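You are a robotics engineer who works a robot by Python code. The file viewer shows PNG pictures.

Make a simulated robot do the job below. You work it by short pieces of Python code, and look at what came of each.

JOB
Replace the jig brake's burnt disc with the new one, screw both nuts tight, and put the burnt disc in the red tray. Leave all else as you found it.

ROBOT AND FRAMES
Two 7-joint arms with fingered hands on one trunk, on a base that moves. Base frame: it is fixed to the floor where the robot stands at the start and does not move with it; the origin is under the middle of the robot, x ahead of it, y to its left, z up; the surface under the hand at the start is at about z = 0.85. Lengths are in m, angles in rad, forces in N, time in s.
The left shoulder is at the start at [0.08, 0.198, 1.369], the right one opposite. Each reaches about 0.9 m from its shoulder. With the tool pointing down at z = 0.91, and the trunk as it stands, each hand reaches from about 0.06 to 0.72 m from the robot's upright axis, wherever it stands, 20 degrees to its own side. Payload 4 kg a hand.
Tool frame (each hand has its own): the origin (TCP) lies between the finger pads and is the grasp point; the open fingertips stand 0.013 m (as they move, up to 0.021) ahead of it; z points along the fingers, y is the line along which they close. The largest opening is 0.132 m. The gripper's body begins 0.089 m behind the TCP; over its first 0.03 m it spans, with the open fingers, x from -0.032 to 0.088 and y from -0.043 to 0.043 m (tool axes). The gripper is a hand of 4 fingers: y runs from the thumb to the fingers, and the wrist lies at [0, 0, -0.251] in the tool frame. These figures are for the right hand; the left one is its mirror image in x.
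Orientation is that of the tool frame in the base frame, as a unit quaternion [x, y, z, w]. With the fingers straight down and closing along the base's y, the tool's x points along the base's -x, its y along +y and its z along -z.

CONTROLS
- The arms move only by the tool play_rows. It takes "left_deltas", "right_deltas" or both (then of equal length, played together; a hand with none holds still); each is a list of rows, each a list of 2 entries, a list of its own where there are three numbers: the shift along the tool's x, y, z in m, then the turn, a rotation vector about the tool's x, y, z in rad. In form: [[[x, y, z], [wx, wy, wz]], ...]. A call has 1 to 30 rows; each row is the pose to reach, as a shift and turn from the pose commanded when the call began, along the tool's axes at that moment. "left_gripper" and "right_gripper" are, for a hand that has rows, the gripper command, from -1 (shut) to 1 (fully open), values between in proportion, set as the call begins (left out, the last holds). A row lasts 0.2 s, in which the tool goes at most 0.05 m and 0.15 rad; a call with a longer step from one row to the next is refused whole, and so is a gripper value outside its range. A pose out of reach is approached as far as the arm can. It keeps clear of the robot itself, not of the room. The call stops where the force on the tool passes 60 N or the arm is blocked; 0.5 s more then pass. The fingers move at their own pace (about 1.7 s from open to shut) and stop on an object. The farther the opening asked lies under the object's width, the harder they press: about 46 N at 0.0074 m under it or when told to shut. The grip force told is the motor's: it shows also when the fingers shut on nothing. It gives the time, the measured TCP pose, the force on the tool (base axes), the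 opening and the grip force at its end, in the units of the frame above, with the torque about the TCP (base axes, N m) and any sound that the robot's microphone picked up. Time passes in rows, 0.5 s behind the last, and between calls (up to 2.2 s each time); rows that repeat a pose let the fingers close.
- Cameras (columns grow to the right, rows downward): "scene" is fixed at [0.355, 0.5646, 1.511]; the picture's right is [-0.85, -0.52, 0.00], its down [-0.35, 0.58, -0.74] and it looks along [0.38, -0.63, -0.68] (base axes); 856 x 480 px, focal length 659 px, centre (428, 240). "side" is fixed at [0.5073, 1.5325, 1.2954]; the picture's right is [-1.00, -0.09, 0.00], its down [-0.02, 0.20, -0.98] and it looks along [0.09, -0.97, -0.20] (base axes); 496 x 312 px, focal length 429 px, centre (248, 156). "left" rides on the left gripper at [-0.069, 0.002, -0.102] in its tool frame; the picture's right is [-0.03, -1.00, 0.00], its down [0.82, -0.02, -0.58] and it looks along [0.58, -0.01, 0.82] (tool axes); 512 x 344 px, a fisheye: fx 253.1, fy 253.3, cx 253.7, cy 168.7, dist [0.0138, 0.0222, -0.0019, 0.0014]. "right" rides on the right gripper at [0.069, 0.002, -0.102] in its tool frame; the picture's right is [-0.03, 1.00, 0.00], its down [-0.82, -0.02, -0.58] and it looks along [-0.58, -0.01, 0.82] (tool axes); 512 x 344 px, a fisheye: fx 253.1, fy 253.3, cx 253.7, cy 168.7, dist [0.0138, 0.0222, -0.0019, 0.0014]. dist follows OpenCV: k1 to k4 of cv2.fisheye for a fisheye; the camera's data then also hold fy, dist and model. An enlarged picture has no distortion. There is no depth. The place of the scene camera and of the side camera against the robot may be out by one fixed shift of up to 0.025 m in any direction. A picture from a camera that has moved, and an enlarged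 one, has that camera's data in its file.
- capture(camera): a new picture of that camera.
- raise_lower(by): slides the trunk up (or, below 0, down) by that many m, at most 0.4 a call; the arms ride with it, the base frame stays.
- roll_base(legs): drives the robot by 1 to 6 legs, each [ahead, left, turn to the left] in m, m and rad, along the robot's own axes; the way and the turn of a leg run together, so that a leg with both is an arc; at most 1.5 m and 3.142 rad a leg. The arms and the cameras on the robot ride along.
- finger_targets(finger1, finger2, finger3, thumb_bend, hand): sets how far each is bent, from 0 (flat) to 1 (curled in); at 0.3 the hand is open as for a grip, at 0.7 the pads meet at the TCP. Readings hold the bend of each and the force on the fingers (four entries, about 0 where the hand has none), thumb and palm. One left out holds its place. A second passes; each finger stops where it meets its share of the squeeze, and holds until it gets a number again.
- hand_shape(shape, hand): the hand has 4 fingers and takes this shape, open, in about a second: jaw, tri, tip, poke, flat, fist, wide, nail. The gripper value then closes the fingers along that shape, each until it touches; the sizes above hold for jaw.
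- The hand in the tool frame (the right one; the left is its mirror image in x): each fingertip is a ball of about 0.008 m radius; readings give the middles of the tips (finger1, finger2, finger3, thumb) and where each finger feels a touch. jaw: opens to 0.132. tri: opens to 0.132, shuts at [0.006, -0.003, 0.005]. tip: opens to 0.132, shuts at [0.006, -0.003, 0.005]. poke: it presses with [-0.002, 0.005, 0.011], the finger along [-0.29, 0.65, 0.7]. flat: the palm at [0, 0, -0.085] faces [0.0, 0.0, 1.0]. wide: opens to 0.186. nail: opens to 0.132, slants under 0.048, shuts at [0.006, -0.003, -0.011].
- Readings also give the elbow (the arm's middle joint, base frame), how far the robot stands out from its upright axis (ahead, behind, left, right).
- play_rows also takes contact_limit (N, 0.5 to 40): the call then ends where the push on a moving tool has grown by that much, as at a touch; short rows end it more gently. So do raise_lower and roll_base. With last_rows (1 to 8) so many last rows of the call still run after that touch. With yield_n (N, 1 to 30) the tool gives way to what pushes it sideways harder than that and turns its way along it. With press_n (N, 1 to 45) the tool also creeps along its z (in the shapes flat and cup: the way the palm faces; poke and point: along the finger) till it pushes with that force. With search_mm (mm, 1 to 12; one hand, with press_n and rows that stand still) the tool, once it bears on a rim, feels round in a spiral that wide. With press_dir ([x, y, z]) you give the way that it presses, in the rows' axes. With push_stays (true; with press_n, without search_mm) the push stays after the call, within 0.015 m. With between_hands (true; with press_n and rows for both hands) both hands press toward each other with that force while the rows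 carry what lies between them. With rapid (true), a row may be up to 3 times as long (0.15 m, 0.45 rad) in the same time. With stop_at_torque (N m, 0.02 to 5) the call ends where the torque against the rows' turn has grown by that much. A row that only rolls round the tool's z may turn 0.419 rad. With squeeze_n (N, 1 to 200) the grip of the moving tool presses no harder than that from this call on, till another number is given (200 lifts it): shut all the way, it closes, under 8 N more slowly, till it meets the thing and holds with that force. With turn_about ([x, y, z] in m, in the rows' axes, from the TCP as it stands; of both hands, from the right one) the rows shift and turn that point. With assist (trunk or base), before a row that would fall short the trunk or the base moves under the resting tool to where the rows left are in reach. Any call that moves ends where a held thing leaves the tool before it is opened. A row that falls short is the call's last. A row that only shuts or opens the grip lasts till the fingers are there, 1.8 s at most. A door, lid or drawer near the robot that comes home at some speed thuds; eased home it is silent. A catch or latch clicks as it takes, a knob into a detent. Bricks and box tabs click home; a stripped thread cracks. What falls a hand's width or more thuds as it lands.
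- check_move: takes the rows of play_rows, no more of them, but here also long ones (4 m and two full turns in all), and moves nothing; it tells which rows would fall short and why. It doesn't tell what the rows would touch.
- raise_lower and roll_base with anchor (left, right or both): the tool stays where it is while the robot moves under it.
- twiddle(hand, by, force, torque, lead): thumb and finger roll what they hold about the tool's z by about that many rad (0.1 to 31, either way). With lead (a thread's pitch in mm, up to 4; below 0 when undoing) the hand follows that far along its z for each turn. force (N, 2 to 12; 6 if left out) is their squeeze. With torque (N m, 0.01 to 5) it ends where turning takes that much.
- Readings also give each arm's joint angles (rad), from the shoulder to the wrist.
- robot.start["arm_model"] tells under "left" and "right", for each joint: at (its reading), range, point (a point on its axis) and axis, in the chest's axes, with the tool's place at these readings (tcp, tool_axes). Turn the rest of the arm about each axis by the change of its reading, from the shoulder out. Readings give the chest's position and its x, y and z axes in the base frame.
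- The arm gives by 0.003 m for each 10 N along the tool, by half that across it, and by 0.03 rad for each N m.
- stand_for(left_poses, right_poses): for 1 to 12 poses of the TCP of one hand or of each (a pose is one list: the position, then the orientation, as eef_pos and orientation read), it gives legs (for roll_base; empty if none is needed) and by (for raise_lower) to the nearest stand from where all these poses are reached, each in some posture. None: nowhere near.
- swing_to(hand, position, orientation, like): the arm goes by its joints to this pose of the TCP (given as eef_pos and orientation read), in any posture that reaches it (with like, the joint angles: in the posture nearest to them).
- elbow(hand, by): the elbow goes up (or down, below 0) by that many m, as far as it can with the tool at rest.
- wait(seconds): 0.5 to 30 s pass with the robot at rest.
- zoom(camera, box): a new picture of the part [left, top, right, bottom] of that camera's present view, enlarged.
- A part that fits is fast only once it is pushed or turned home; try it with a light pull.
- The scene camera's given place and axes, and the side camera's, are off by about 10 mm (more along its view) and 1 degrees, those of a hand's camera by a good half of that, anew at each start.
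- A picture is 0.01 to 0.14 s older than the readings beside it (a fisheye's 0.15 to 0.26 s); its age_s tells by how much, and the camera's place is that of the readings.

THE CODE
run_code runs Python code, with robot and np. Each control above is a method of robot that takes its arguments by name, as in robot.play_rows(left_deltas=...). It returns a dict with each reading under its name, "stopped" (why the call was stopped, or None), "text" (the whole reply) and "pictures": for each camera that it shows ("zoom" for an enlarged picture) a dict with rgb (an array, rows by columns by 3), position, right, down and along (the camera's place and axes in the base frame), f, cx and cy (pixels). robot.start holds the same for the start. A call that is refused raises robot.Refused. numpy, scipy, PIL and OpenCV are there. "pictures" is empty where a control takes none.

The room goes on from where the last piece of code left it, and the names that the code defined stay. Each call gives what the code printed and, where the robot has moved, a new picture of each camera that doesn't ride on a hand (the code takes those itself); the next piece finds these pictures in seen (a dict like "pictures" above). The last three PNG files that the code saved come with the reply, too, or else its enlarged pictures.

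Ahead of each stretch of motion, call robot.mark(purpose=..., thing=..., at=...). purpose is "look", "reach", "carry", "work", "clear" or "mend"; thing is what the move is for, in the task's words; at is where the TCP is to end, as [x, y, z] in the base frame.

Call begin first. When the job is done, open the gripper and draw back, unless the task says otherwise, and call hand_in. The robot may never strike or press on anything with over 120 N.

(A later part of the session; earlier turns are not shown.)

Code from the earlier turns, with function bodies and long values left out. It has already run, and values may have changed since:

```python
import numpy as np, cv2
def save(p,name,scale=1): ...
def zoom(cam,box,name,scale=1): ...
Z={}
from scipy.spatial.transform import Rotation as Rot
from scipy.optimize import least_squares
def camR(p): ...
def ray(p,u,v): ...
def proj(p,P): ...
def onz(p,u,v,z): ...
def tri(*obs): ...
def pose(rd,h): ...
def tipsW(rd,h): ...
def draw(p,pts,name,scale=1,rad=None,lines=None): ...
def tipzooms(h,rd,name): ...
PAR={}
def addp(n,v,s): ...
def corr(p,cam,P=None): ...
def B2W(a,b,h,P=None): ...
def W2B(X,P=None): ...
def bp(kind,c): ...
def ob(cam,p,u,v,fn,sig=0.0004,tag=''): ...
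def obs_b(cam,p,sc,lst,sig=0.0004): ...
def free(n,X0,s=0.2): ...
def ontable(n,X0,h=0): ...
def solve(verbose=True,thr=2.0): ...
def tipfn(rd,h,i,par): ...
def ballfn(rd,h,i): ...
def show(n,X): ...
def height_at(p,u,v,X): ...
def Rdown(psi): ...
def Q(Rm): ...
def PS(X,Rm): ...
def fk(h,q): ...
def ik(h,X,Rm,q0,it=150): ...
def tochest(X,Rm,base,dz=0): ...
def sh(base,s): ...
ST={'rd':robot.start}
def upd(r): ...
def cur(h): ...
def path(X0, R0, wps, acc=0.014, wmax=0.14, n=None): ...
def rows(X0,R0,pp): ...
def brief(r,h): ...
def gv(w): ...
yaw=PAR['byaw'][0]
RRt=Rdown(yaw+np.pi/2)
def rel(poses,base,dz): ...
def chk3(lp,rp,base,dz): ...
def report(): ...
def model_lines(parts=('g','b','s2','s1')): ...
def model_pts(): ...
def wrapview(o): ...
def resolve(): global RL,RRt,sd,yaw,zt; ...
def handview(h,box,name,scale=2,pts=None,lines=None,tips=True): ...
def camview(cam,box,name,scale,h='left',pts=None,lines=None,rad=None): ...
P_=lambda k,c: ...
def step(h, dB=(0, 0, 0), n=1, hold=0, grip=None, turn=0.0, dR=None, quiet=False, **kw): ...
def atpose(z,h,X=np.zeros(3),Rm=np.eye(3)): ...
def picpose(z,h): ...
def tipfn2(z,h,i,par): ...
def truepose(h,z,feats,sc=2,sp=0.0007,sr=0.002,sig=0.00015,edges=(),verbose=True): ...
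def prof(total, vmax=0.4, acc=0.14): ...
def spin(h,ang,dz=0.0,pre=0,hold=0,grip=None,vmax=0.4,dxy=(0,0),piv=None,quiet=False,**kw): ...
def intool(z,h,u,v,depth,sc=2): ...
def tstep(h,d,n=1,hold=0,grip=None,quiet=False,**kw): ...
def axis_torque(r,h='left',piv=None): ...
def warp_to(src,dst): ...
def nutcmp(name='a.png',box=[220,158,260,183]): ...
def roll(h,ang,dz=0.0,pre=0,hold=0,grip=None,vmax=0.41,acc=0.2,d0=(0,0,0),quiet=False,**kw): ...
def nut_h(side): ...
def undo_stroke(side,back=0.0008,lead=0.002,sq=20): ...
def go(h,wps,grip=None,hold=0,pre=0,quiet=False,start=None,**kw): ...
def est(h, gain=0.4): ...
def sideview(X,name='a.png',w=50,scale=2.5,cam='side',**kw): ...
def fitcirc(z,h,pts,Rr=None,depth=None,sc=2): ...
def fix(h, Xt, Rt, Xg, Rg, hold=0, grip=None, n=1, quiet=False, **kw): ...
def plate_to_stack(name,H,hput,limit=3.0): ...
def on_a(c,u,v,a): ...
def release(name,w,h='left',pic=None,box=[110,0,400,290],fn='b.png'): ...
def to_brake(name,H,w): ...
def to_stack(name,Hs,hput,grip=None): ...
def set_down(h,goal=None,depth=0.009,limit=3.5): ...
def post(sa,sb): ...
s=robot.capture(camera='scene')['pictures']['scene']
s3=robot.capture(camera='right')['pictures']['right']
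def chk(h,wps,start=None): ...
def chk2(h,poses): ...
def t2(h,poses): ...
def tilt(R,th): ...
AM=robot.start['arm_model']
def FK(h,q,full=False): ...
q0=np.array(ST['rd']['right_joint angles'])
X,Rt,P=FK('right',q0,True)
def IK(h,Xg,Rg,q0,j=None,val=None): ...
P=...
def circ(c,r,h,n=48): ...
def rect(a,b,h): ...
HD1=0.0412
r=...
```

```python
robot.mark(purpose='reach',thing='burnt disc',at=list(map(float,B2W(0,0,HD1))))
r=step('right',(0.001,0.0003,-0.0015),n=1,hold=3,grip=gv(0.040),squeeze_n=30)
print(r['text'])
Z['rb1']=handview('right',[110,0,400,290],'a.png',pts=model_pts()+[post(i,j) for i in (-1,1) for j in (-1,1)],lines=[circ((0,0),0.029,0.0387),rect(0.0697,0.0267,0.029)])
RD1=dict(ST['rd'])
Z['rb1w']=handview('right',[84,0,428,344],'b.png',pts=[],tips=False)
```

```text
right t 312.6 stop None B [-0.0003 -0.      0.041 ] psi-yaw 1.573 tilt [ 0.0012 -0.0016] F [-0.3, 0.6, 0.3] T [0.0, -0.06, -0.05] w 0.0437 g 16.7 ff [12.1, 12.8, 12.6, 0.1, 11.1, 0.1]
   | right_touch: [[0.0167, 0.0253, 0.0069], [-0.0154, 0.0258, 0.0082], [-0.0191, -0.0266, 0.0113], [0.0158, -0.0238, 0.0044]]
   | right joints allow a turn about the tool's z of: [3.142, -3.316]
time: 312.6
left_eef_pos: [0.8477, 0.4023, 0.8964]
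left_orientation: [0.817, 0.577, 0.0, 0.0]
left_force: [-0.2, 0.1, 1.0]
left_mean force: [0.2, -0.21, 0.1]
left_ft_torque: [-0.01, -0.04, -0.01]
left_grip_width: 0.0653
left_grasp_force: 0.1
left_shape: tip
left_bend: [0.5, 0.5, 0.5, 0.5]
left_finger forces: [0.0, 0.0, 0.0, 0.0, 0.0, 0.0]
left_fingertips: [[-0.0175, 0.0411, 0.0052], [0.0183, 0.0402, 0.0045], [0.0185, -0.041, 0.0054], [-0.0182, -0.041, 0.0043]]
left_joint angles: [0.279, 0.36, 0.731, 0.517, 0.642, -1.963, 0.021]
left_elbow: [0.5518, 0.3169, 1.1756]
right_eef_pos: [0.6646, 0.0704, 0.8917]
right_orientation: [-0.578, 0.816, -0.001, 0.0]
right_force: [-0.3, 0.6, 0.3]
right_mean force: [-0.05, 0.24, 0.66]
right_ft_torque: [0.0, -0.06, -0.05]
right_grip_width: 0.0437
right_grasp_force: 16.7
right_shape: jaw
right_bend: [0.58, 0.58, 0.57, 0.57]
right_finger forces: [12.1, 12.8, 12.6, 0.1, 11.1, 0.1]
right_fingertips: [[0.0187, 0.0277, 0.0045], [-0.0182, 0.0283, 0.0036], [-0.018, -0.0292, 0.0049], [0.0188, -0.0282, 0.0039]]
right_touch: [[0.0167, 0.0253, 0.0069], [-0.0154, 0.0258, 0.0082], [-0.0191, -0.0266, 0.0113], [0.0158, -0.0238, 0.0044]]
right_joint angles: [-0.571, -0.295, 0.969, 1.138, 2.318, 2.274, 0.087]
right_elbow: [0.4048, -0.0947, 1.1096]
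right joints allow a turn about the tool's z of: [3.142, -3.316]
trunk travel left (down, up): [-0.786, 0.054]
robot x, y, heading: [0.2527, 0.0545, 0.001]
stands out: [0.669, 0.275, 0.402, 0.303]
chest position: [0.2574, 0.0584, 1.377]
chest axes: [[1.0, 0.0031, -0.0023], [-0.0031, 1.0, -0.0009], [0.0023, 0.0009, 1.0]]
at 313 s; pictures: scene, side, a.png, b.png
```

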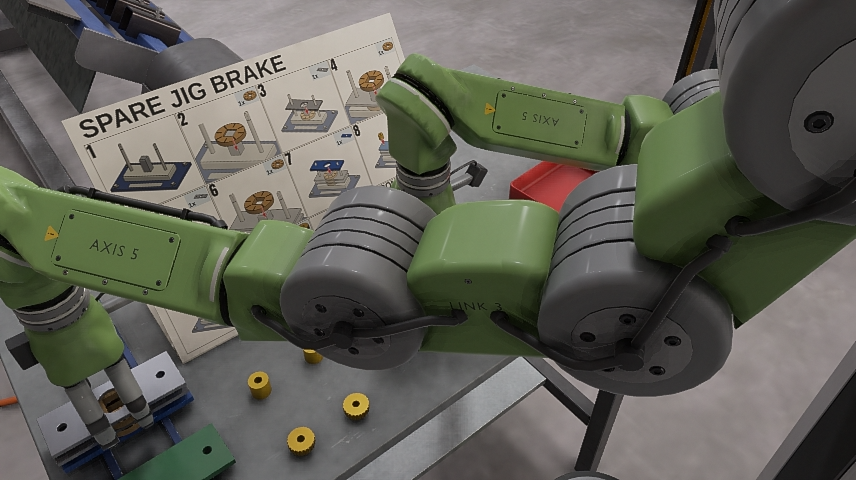

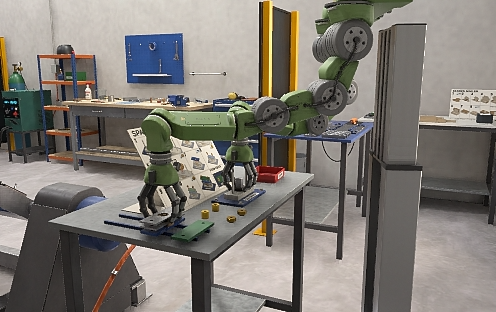

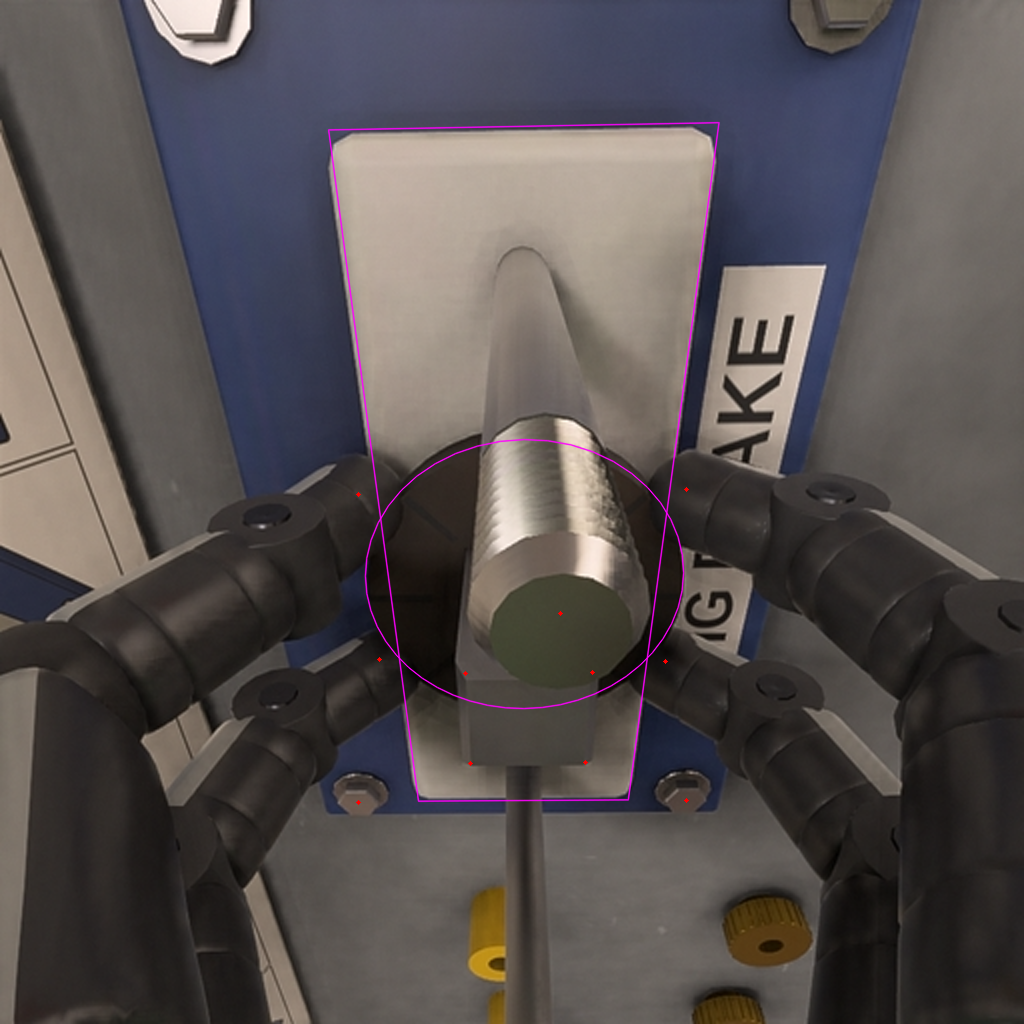

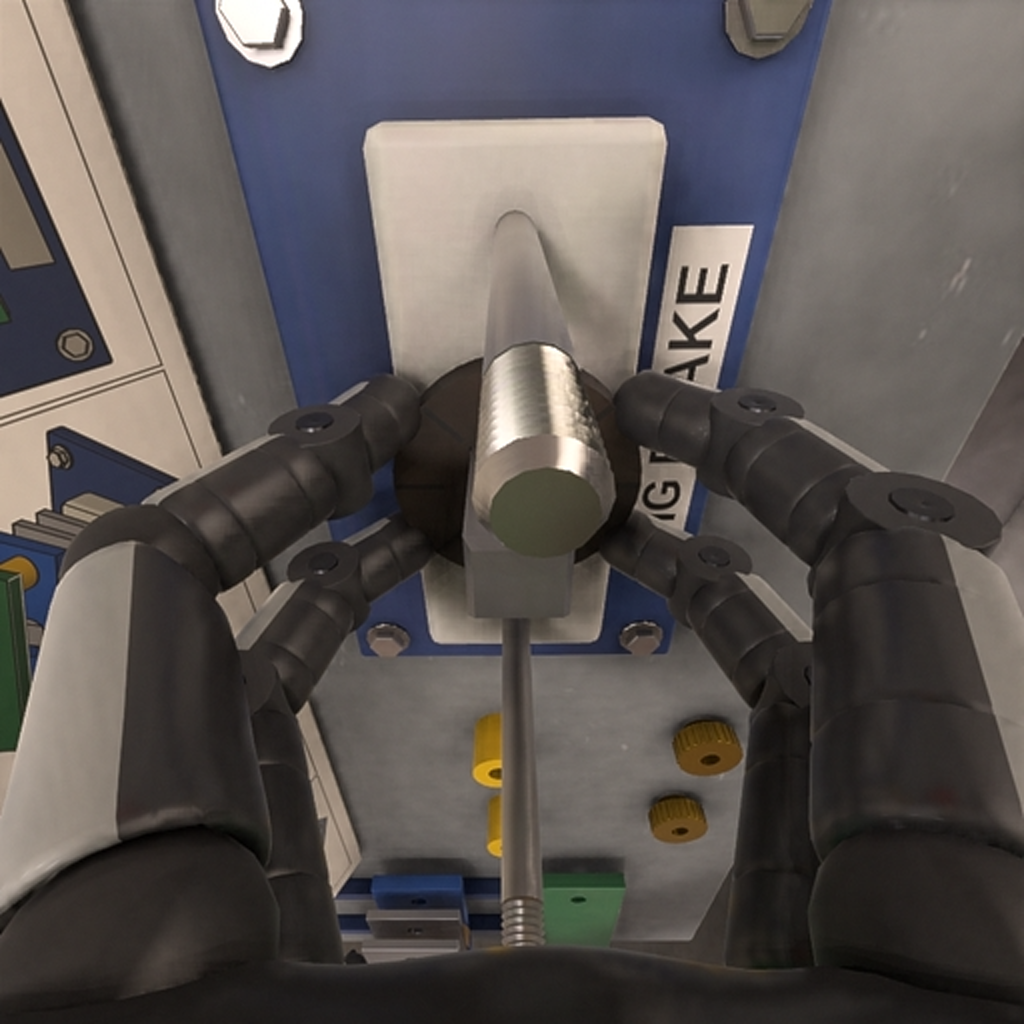

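```python
Rtr=Rdown(yaw)
def Rb(d): return Rdown(yaw+d)
wps=[(B2W(0,0,0.152),RRt,0.013,0.014),(B2W(-0.11,0.01,0.15),Rb(1.05),0.04,0.04),(B2W(-0.297,0.022,0.075),Rb(0.05),0.04,0.025),(B2W(-0.297,0.022,0.024),Rtr,0.015,0)]
pp=chk('right',wps,start=(B2W(0,0,HD1),RRt))
for X,R in pp: print(W2B(X).round(3),round(np.arctan2(-R[0,1],R[1,1])-yaw,2))
trl=[[B2W(a,b,h) for a,b in [(-0.375,-0.035),(-0.375,0.078),(-0.225,0.078),(-0.225,-0.035),(-0.375,-0.035)]] for h in (0.033,0)]
draw(corr(s3,'right'),[B2W(-0.297,0.022,0.003)],'a.png',2,lines=trl) if False else None
z2=sideview(B2W(-0.3,0.02,0.03),'b.png',w=70,scale=2.2,lines=trl)
draw(corr(s,'scene'),[],'a.png',1.5,lines=trl)
```

```text
26 every row is in reach
right fingertips at the last pose, as now bent (base frame): [[0.58, -0.185, 0.871], [0.614, -0.197, 0.871], [0.595, -0.251, 0.87], [0.56, -0.237, 0.871]]
[0.    0.    0.048] 1.57
[0.    0.    0.061] 1.57
[0.    0.    0.074] 1.57
[0.    0.    0.087] 1.57
[0.  0.  0.1] 1.57
[0.    0.    0.113] 1.57
[0.    0.    0.126] 1.57
[-0.     0.     0.139] 1.57
[-0.004  0.     0.149] 1.56
[-0.015  0.001  0.152] 1.5
[-0.038  0.003  0.151] 1.39
[-0.067  0.006  0.151] 1.25
[-0.096  0.009  0.149] 1.12
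[-0.123  0.011  0.143] 0.98
[-0.15   0.013  0.134] 0.84
[-0.176  0.014  0.124] 0.7
[-0.202  0.016  0.113] 0.56
[-0.227  0.018  0.103] 0.42
[-0.253  0.019  0.093] 0.29
[-0.273  0.02   0.085] 0.18
[-0.286  0.021  0.077] 0.1
[-0.293  0.022  0.069] 0.05
[-0.297  0.022  0.055] 0.03
[-0.297  0.022  0.04 ] 0.02
[-0.297  0.022  0.027] 0.0
[-0.297  0.022  0.024] 0.0
at 313 s; pictures: scene, side, b.png, a.png
```

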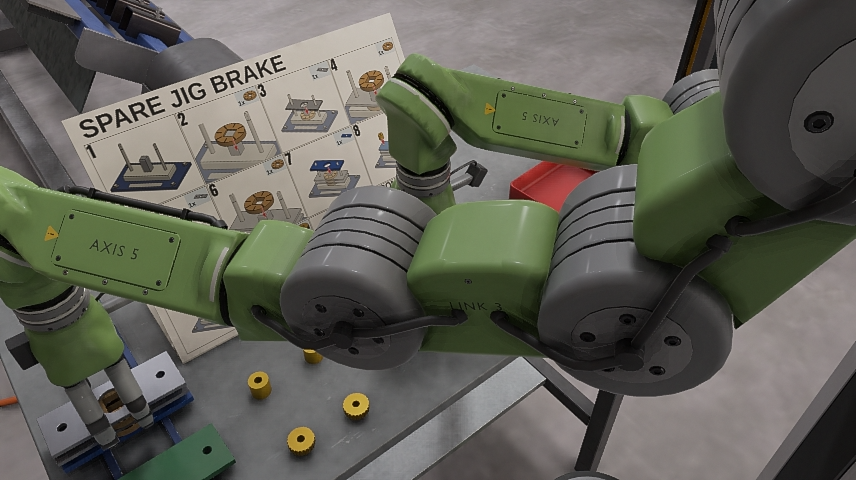

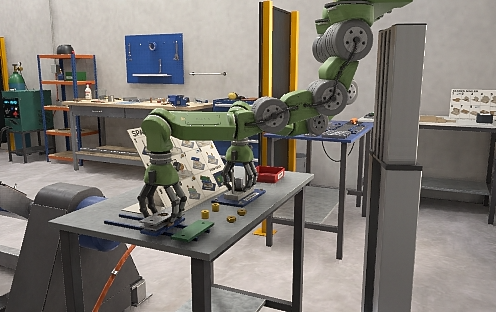

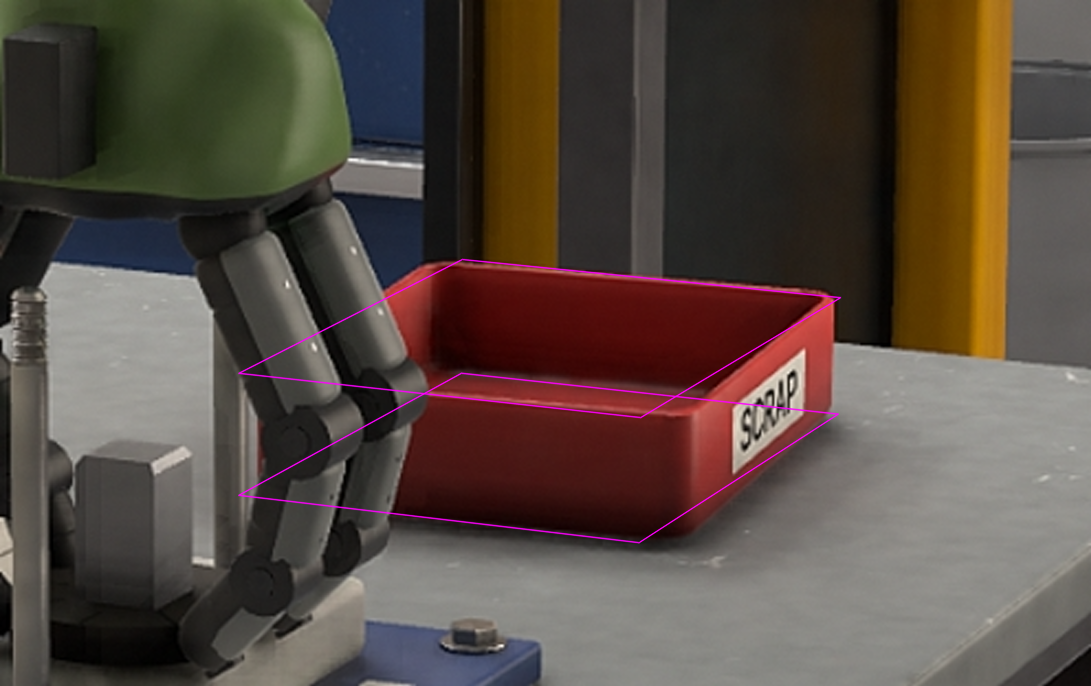

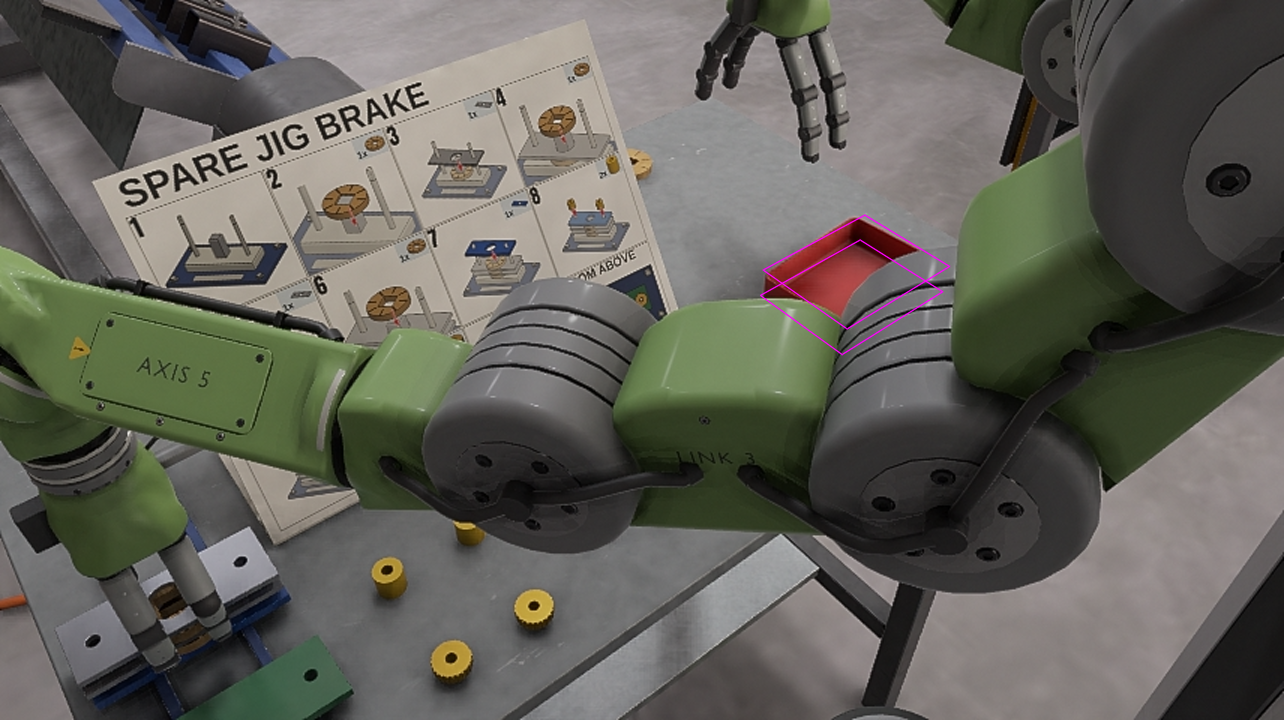

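```python
robot.mark(purpose='carry',thing='burnt disc',at=list(map(float,B2W(-0.297,0.019,0.016))))
wps=[(B2W(0,0,0.154),RRt,0.012,0.014),(B2W(-0.11,0.01,0.152),Rb(1.05),0.04,0.04),(B2W(-0.297,0.019,0.075),Rb(0.05),0.04,0.025),(B2W(-0.297,0.019,0.024),Rtr,0.015,0)]
r=go('right',wps,start=(B2W(0,0,HD1),RRt),hold=1)
print(r['right_joint angles'],r['chest position'], W2B(cur('left')[0]))
Z['rb2']=handview('right',[110,0,400,290],'a.png',pts=[],lines=trl)
```

```text
right t 317.6 stop stopped in row 21 (right hand): the arm was blocked (arm near the robot's body); the commanded pose is now the measured one B [-0.2331  0.0176  0.1028] psi-yaw 0.3964 tilt [0.0018 0.008 ] F [-0.3, -0.7, -0.2] T [0.01, 0.01, 0.04] w 0.0423 g 13.7 ff [13.2, 13.0, 13.7, 0.0, 13.4, 0.0]
   | right_touch: [[0.0161, 0.0244, 0.0049], [-0.0158, 0.0237, 0.0049], [-0.0156, -0.0243, 0.0043], [0.0159, -0.0238, 0.0055]]
   | right joints allow a turn about the tool's z of: [2.793, -3.665]
   | stops so far: 1
   | stopped in row 21 (right hand): the arm was blocked (arm near the robot's body); the commanded pose is now the measured one
[0.065, -0.756, 1.093, 1.674, 2.014, 2.686, 0.318] [0.2572, 0.058, 1.377] [0.3734 0.0621 0.0456]
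at 318 s; pictures: scene, side, a.png
```

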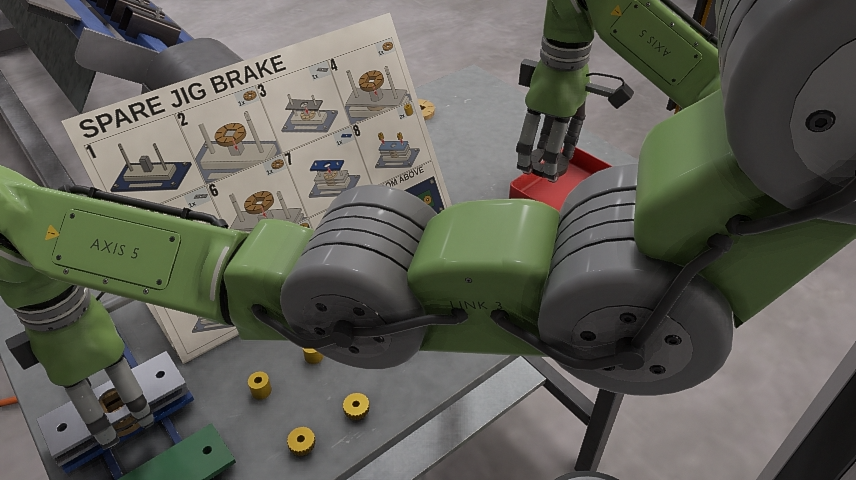

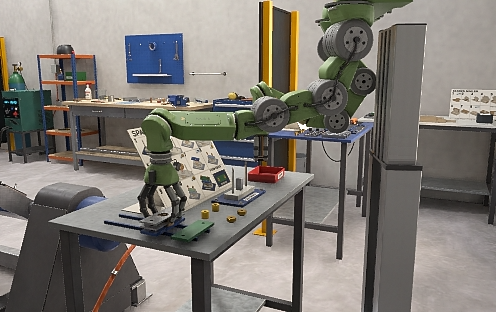

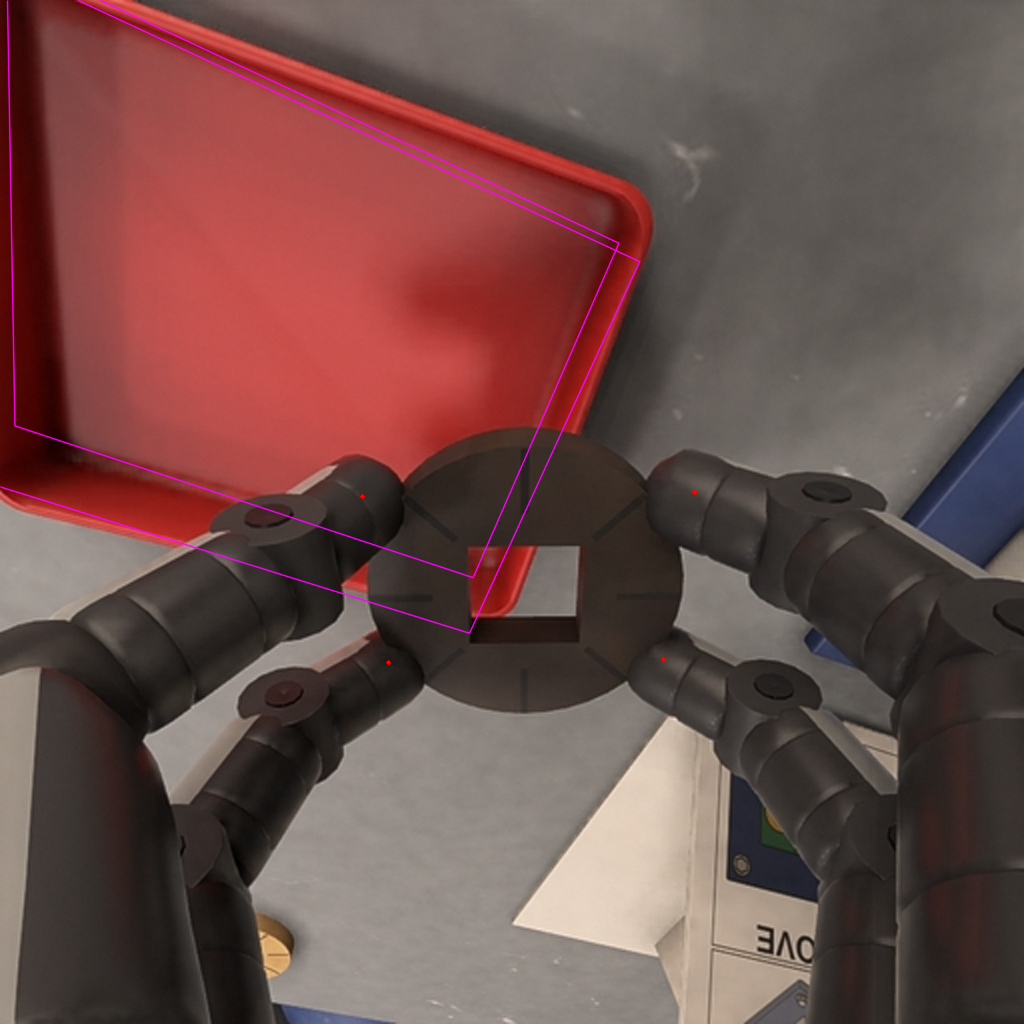

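```python
c=corr(Z['rb2'],'right')
for u,v in [(648,205),(610,177),(135,0),(0,497),(510,612),(580,432),(350,590)]:
    print(W2B(onz(c,u/2,v/2,PAR['zt'][0]+0.033)))
X0,R0=cur('right')
wps=[(B2W(-0.243,0.018,0.056),Rb(0.2),0.014,0.015),(B2W(-0.288,0.017,0.052),Rb(0.02),0.012,0.012),(B2W(-0.288,0.017,0.024),Rtr,0.012,0)]
pp=chk('right',wps)
for X,R in pp: print(W2B(X).round(3),round(np.arctan2(-R[0,1],R[1,1])-yaw,2))
q0=np.array(ST['rd']['right_joint angles'])
for B in [(-0.233,0.018,0.103),(-0.243,0.018,0.056),(-0.288,0.017,0.052),(-0.288,0.017,0.016)]:
    print(B)
    for j3 in (1.1,0.9,0.7,0.5):
        q,e=IK('right',B2W(*B),Rtr,q0,2,j3); P=FK('right',q,True)[2]
        print('  ',q.round(2),round(e,3),'J3',P[2].round(3),'J4',P[3].round(3))
```

```text
[-0.2286 -0.0455  0.033 ]
[-0.2386 -0.047   0.033 ]
[-0.3346 -0.039   0.033 ]
[-0.3609  0.0813  0.033 ]
[-0.2162  0.0657  0.033 ]
[-0.2206  0.006   0.033 ]
[-0.2641  0.0759  0.033 ]
11 every row is in reach
right fingertips at the last pose, as now bent (base frame): [[0.578, -0.174, 0.869], [0.612, -0.186, 0.869], [0.593, -0.239, 0.869], [0.558, -0.226, 0.869]]
[-0.234  0.018  0.098] 0.37
[-0.237  0.018  0.085] 0.32
[-0.239  0.018  0.073] 0.27
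[-0.244  0.018  0.061] 0.21
[-0.254  0.018  0.055] 0.16
[-0.265  0.018  0.054] 0.11
[-0.276  0.017  0.053] 0.07
[-0.285  0.017  0.05 ] 0.02
[-0.288  0.017  0.04 ] 0.01
[-0.288  0.017  0.029] 0.0
[-0.288  0.017  0.024] 0.0
(-0.233, 0.018, 0.103)
   [ 0.06 -0.75  1.1   1.65  2.01  2.68  0.72] 0.0 J3 [ 0.221 -0.133  1.254] J4 [ 0.313 -0.139  1.109]
   [ 0.06 -0.63  0.9   1.8   1.85  2.86  0.56] 0.012 J3 [ 0.236 -0.134  1.241] J4 [ 0.317 -0.139  1.09 ]
   [ 0.06 -0.55  0.71  1.95  1.85  2.86  0.56] 0.059 J3 [ 0.247 -0.135  1.234] J4 [ 0.31  -0.139  1.074]
   [ 0.06 -0.46  0.52  2.1   1.85  2.86  0.56] 0.098 J3 [ 0.26  -0.136  1.227] J4 [ 0.306 -0.138  1.061]
(-0.243, 0.018, 0.056)
   [ 0.1  -0.8   1.1   1.54  2.28  2.34  0.95] 0.0 J3 [ 0.214 -0.129  1.26 ] J4 [ 0.298 -0.137  1.11 ]
   [ 0.1  -0.68  0.9   1.69  2.19  2.46  0.86] 0.0 J3 [ 0.23  -0.13   1.246] J4 [ 0.302 -0.137  1.091]
   [ 0.1  -0.55  0.7   1.82  2.09  2.58  0.77] 0.0 J3 [ 0.246 -0.132  1.234] J4 [ 0.306 -0.137  1.074]
   [ 0.1  -0.43  0.5   1.95  1.99  2.7   0.67] 0.0 J3 [ 0.264 -0.133  1.225] J4 [ 0.311 -0.138  1.06 ]
(-0.288, 0.017, 0.052)
   [ 0.26 -0.83  1.1   1.56  2.3   2.31  0.81] 0.0 J3 [ 0.214 -0.108  1.264] J4 [ 0.291 -0.128  1.112]
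   [ 0.26 -0.71  0.9   1.7   2.21  2.43  0.72] 0.0 J3 [ 0.229 -0.112  1.25 ] J4 [ 0.294 -0.129  1.092]
   [ 0.26 -0.59  0.7   1.84  2.12  2.55  0.63] 0.0 J3 [ 0.245 -0.116  1.237] J4 [ 0.298 -0.13   1.075]
   [ 0.26 -0.47  0.5   1.96  2.03  2.66  0.54] 0.0 J3 [ 0.261 -0.12   1.227] J4 [ 0.302 -0.131  1.061]
(-0.288, 0.017, 0.016)
   [ 0.26 -0.84  1.1   1.45  2.42  2.11  0.93] 0.0 J3 [ 0.213 -0.107  1.266] J4 [ 0.288 -0.127  1.112]
   [ 0.26 -0.73  0.9   1.6   2.36  2.21  0.87] 0.0 J3 [ 0.226 -0.111  1.252] J4 [ 0.289 -0.128  1.093]
   [ 0.26 -0.61  0.7   1.74  2.3   2.31  0.81] 0.0 J3 [ 0.241 -0.115  1.24 ] J4 [ 0.291 -0.128  1.076]
   [ 0.26 -0.5   0.5   1.87  2.24  2.39  0.75] 0.0 J3 [ 0.257 -0.119  1.23 ] J4 [ 0.293 -0.129  1.062]
at 318 s; pictures: scene, side
```

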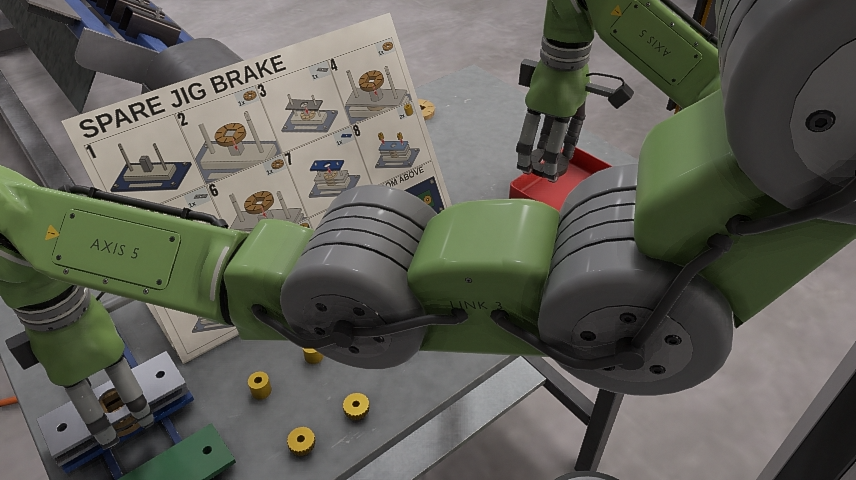

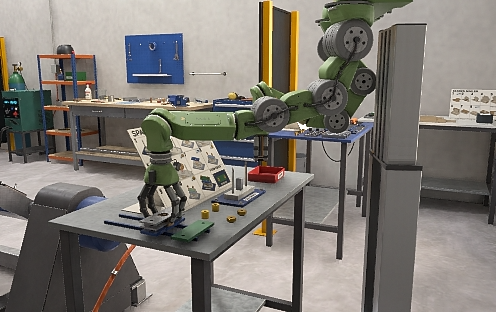

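```python
Rtr=Rb(0.1)
robot.mark(purpose='carry',thing='burnt disc',at=list(map(float,B2W(-0.29,0.018,0.016))))
wps=[(B2W(-0.243,0.019,0.056),Rb(0.25),0.014,0.015),(B2W(-0.29,0.019,0.053),Rtr,0.012,0.012),(B2W(-0.29,0.019,0.023),Rtr,0.012,0)]
r=go('right',wps)
print(r['right_joint angles'])
if not r['stopped']:
    r=set_down('right',None,0.0105,3.5)
Z['rb3']=handview('right',[84,0,428,344],'a.png',pts=[])
```

```text
right t 320.3 stop None B [-0.2891  0.019   0.023 ] psi-yaw 0.1098 tilt [0.0022 0.0018] F [0.6, 0.0, -1.2] T [-0.01, -0.02, -0.01] w 0.0422 g 14.4 ff [13.4, 13.2, 14.0, 0.0, 13.2, 0.0]
   | right_touch: [[0.0158, 0.0243, 0.0047], [-0.0161, 0.0233, 0.0058], [-0.0158, -0.0241, 0.005], [0.016, -0.0237, 0.0047]]
   | right joints allow a turn about the tool's z of: [2.443, -0.698]
   | stops so far: 1
[0.272, -0.641, 0.749, 1.733, 2.285, 2.327, 0.675]
right t 322.2 stop stopped in row 7 (right hand): the force on the tool changed by as much as was asked; the commanded pose now lies on the row's line, as far along as the tool got B [-0.2898  0.0213  0.0172] psi-yaw 0.1098 tilt [ 0.002  -0.0002] F [0.1, -0.2, 1.3] T [-0.05, 0.01, 0.03] w 0.0423 g 14.2 ff [14.8, 13.6, 15.9, 0.0, 13.6, 0.0]
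   | right_touch: [[0.0156, 0.024, 0.0057], [-0.0155, 0.023, 0.0035], [-0.0159, -0.0237, 0.0046], [0.0156, -0.0247, 0.0047]]
   | right joints allow a turn about the tool's z of: [2.443, -1.047]
   | stops so far: 1
   | stopped in row 7 (right hand): the force on the tool changed by as much as was asked; the commanded pose now lies on the row's line, as far along as the tool got
at 322 s; pictures: scene, side, a.png
```

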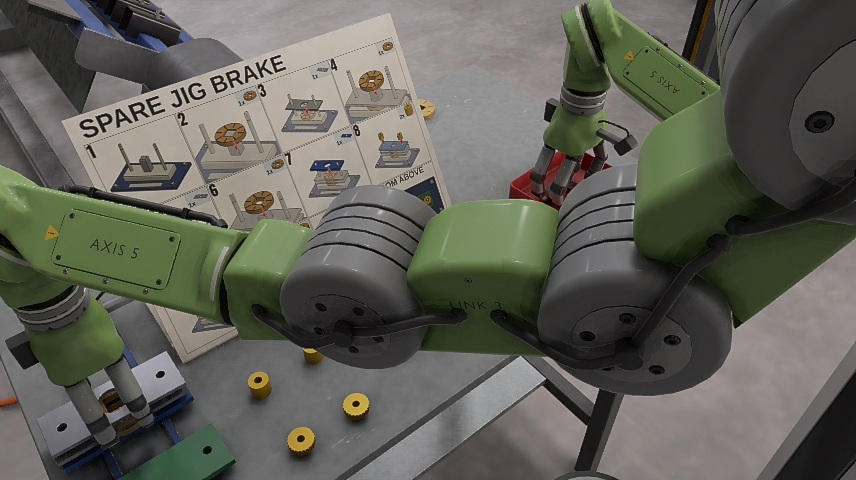

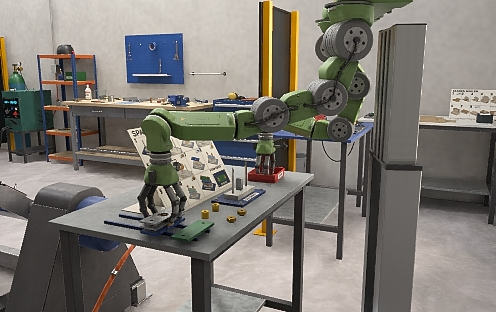

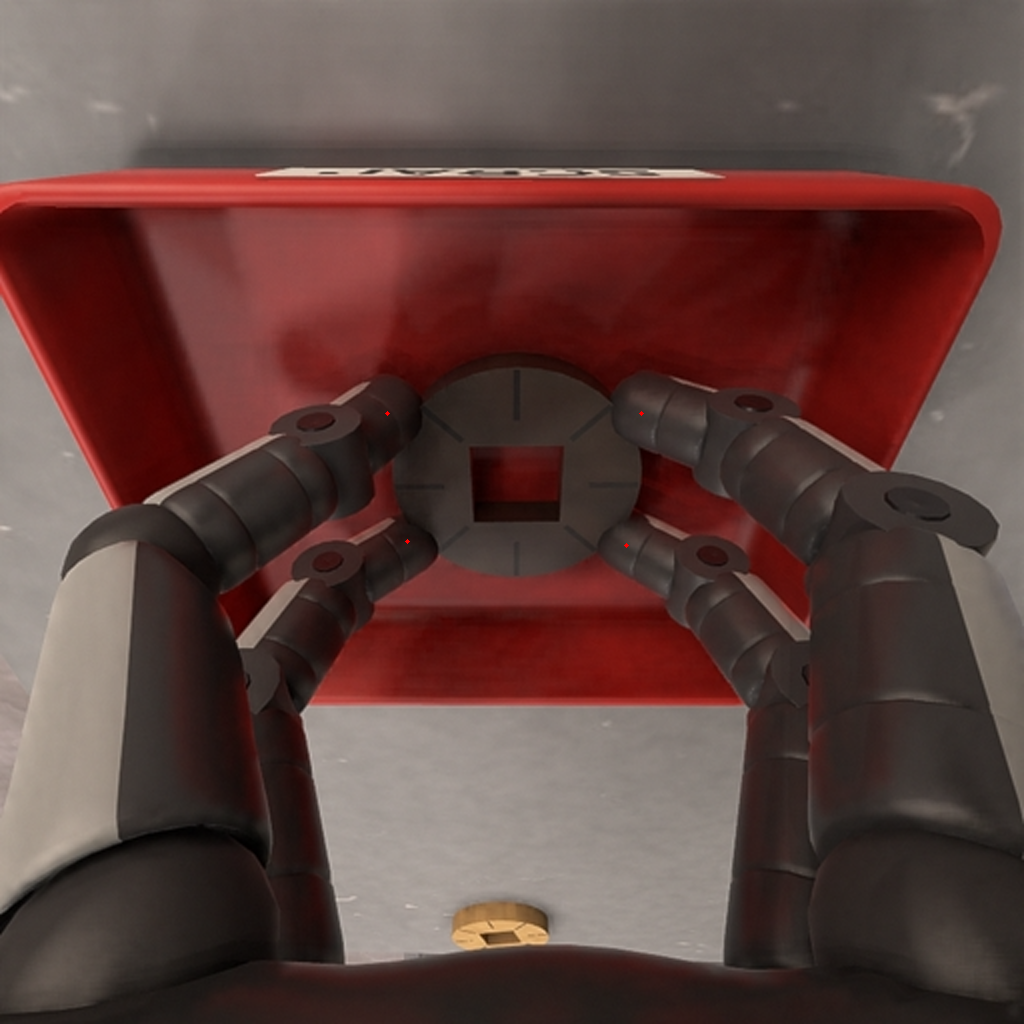

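```python
r=release('burnt disc',0.058,h='right'); brief(r,'right')
z=handview('right',[225,295,285,335],'a.png',pts=[np.array([0.905,-0.294,0.8602])],tips=False); Z['nd0']=z
z=camview('scene',[405,92,445,122],'b.png',1.5,h='right',pts=[np.array([0.905,-0.294,0.8602])],rad=0.029)
draw(corr(Z['r3'],'right'),[np.array([0.905,-0.294,0.8602])],'c.png',2,lines=[[np.array([0.905+0.029*np.cos(t),-0.294+0.029*np.sin(t),0.8602]) for t in np.linspace(0,6.29,40)],[np.array([0.905+0.0106*i,-0.294+0.0106*j,0.8602]) for i,j in [(1,1),(1,-1),(-1,-1),(-1,1),(1,1)]]])
zt=PAR['zt'][0]
XN=np.array([0.905,-0.294,zt])
pp=chk('right',[(B2W(-0.29,0.02,0.062),Rtr,0.015,0.015),(XN+[0,0,0.06],Rdown(0),0.04,0.025),(XN+[0,0,0.0135],Rdown(0),0.015,0)])
```

```text
right t 323.9 stop None B [-0.2895  0.0208  0.0173] psi-yaw 0.1098 tilt [0.0022 0.0018] F [-0.6, 0.1, 3.1] T [-0.01, -0.03, -0.01] w 0.0608 g 0.0 ff [1.1, 0.0, 2.3, 0.0, 0.0, 0.1]
   | right_touch: [[0.0197, 0.0413, 0.0153], -, [-0.0178, -0.0407, 0.0149], -]
   | right joints allow a turn about the tool's z of: [2.443, -1.047]
   | stops so far: 1
17 every row is in reach
right fingertips at the last pose, as now bent (base frame): [[0.886, -0.256, 0.858], [0.922, -0.257, 0.859], [0.921, -0.336, 0.859], [0.884, -0.333, 0.859]]
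at 324 s; pictures: scene, side, a.png, b.png, c.png
```

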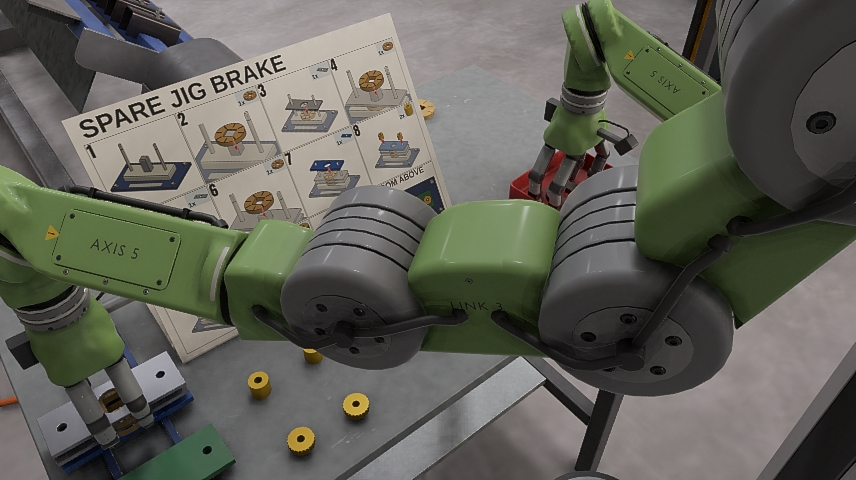

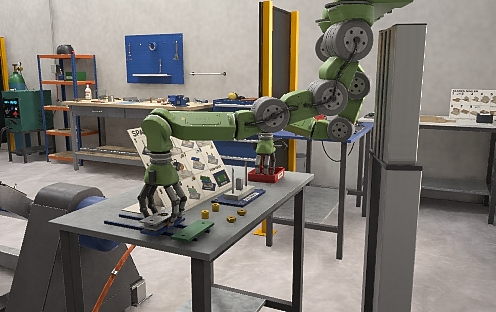

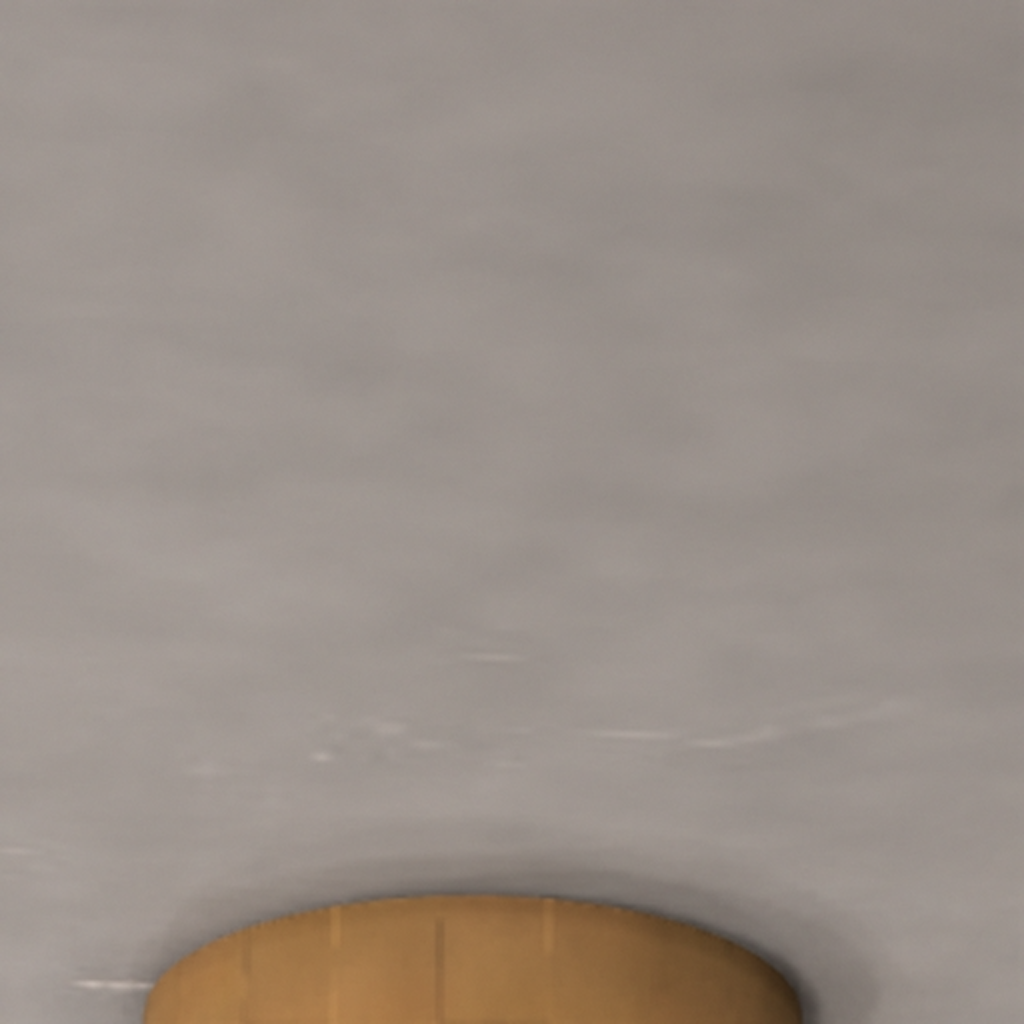

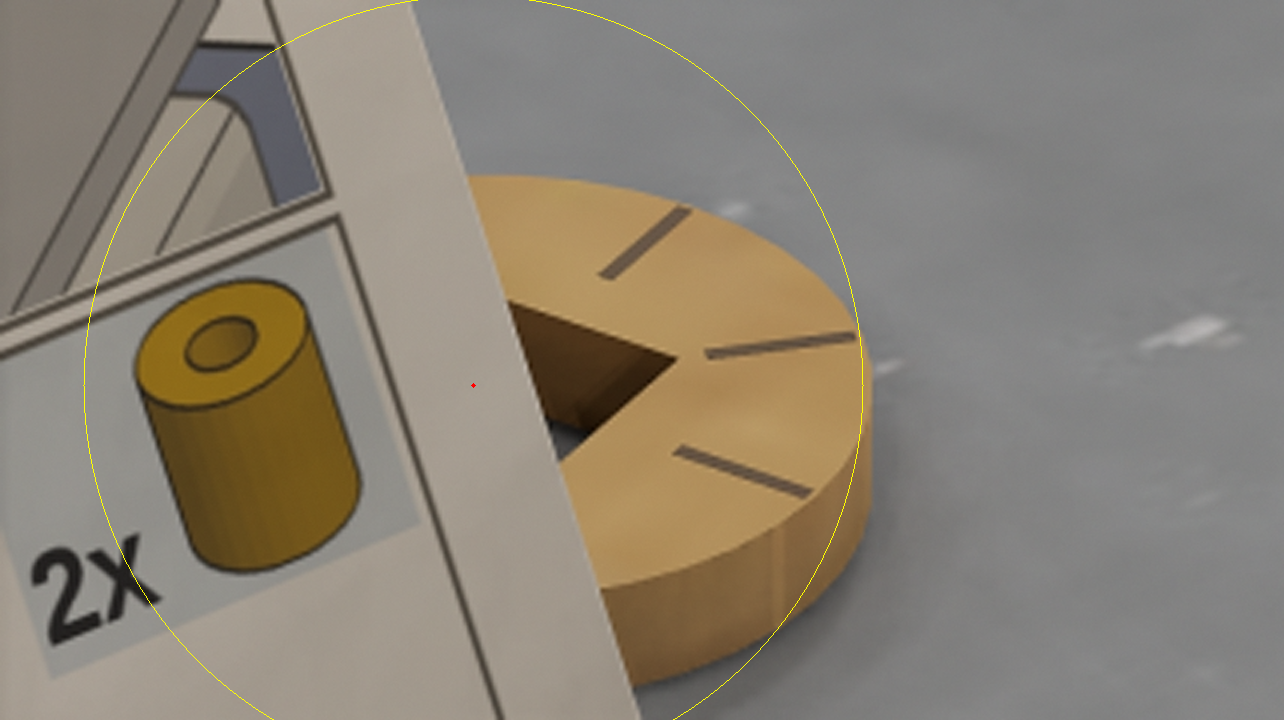

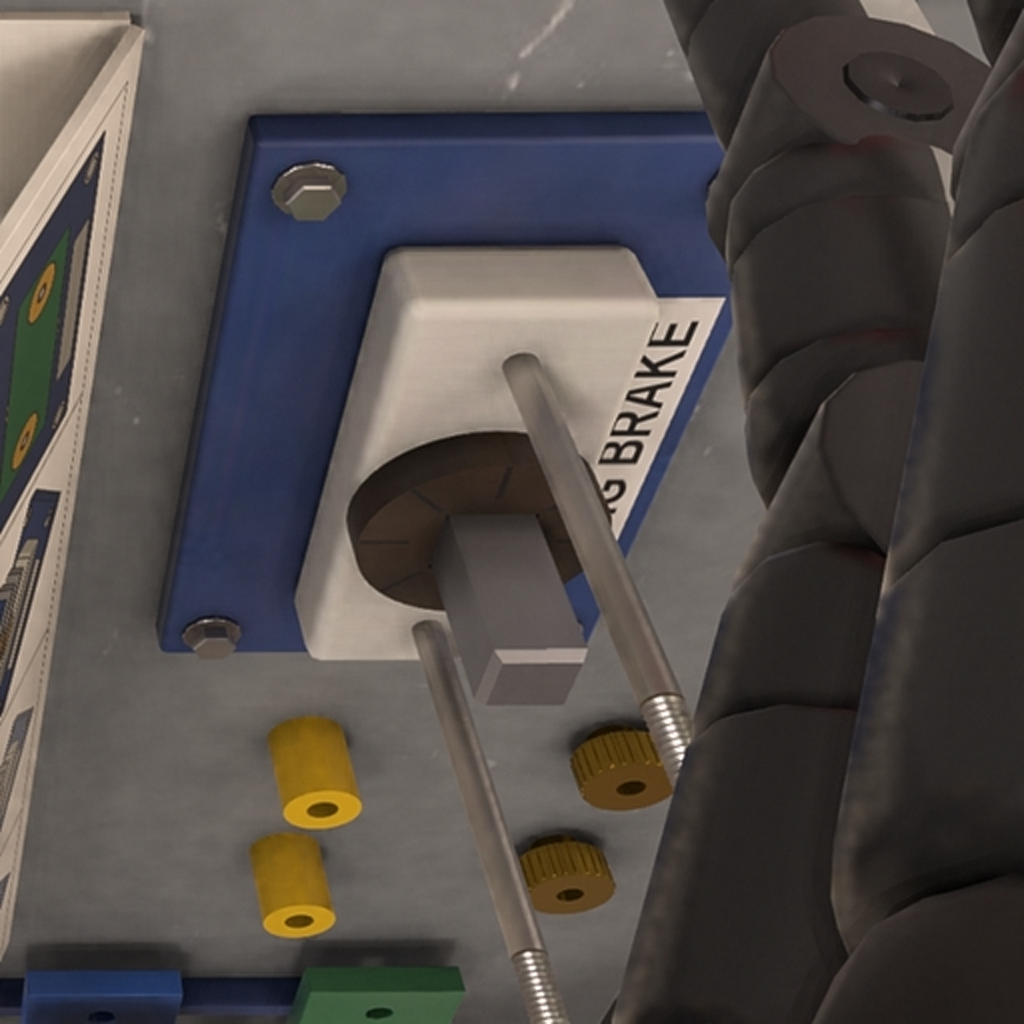

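```python
XN=np.array([0.9045,-0.2945,zt])
robot.mark(purpose='reach',thing='new disc',at=list(map(float,XN+[0,0,0.014])))
r=go('right',[(B2W(-0.29,0.02,0.064),Rtr,0.015,0.015),(XN+[0,0,0.06],Rdown(0),0.04,0.025),(XN+[0,0,0.027],Rdown(0),0.015,0)],hold=3,grip=gv(0.065))
print(r['right_joint angles'],r['chest position'], W2B(cur('left')[0]),cur('right')[0])
Z['nd1']=handview('right',[185,75,325,215],'a.png',pts=[XN+[0,0,0.0095]],lines=[[XN+[0.029*np.cos(t),0.029*np.sin(t),0.0095] for t in np.linspace(0,6.29,40)],[XN+[0.0106*i,0.0106*j,0.0095] for i,j in [(1,1),(1,-1),(-1,-1),(-1,1),(1,1)]]])
```

```text
right t 328.6 stop None B [-0.2665  0.3475  0.028 ] psi-yaw 0.3284 tilt [0. 0.] F [0.3, 0.2, 0.2] T [0.01, -0.01, 0.02] w 0.0642 g 0.1 ff [0.0, 0.0, 0.0, 0.1, 0.0, 0.1]
   | right joints allow a turn about the tool's z of: [2.269, -3.84]
   | stops so far: 1
[0.271, 0.859, 0.087, 0.529, 2.592, 1.772, 0.764] [0.2593, 0.0556, 1.3754] [0.3724 0.0606 0.0463] [ 0.9033 -0.2965  0.8787]
at 329 s; pictures: scene, side, a.png
```

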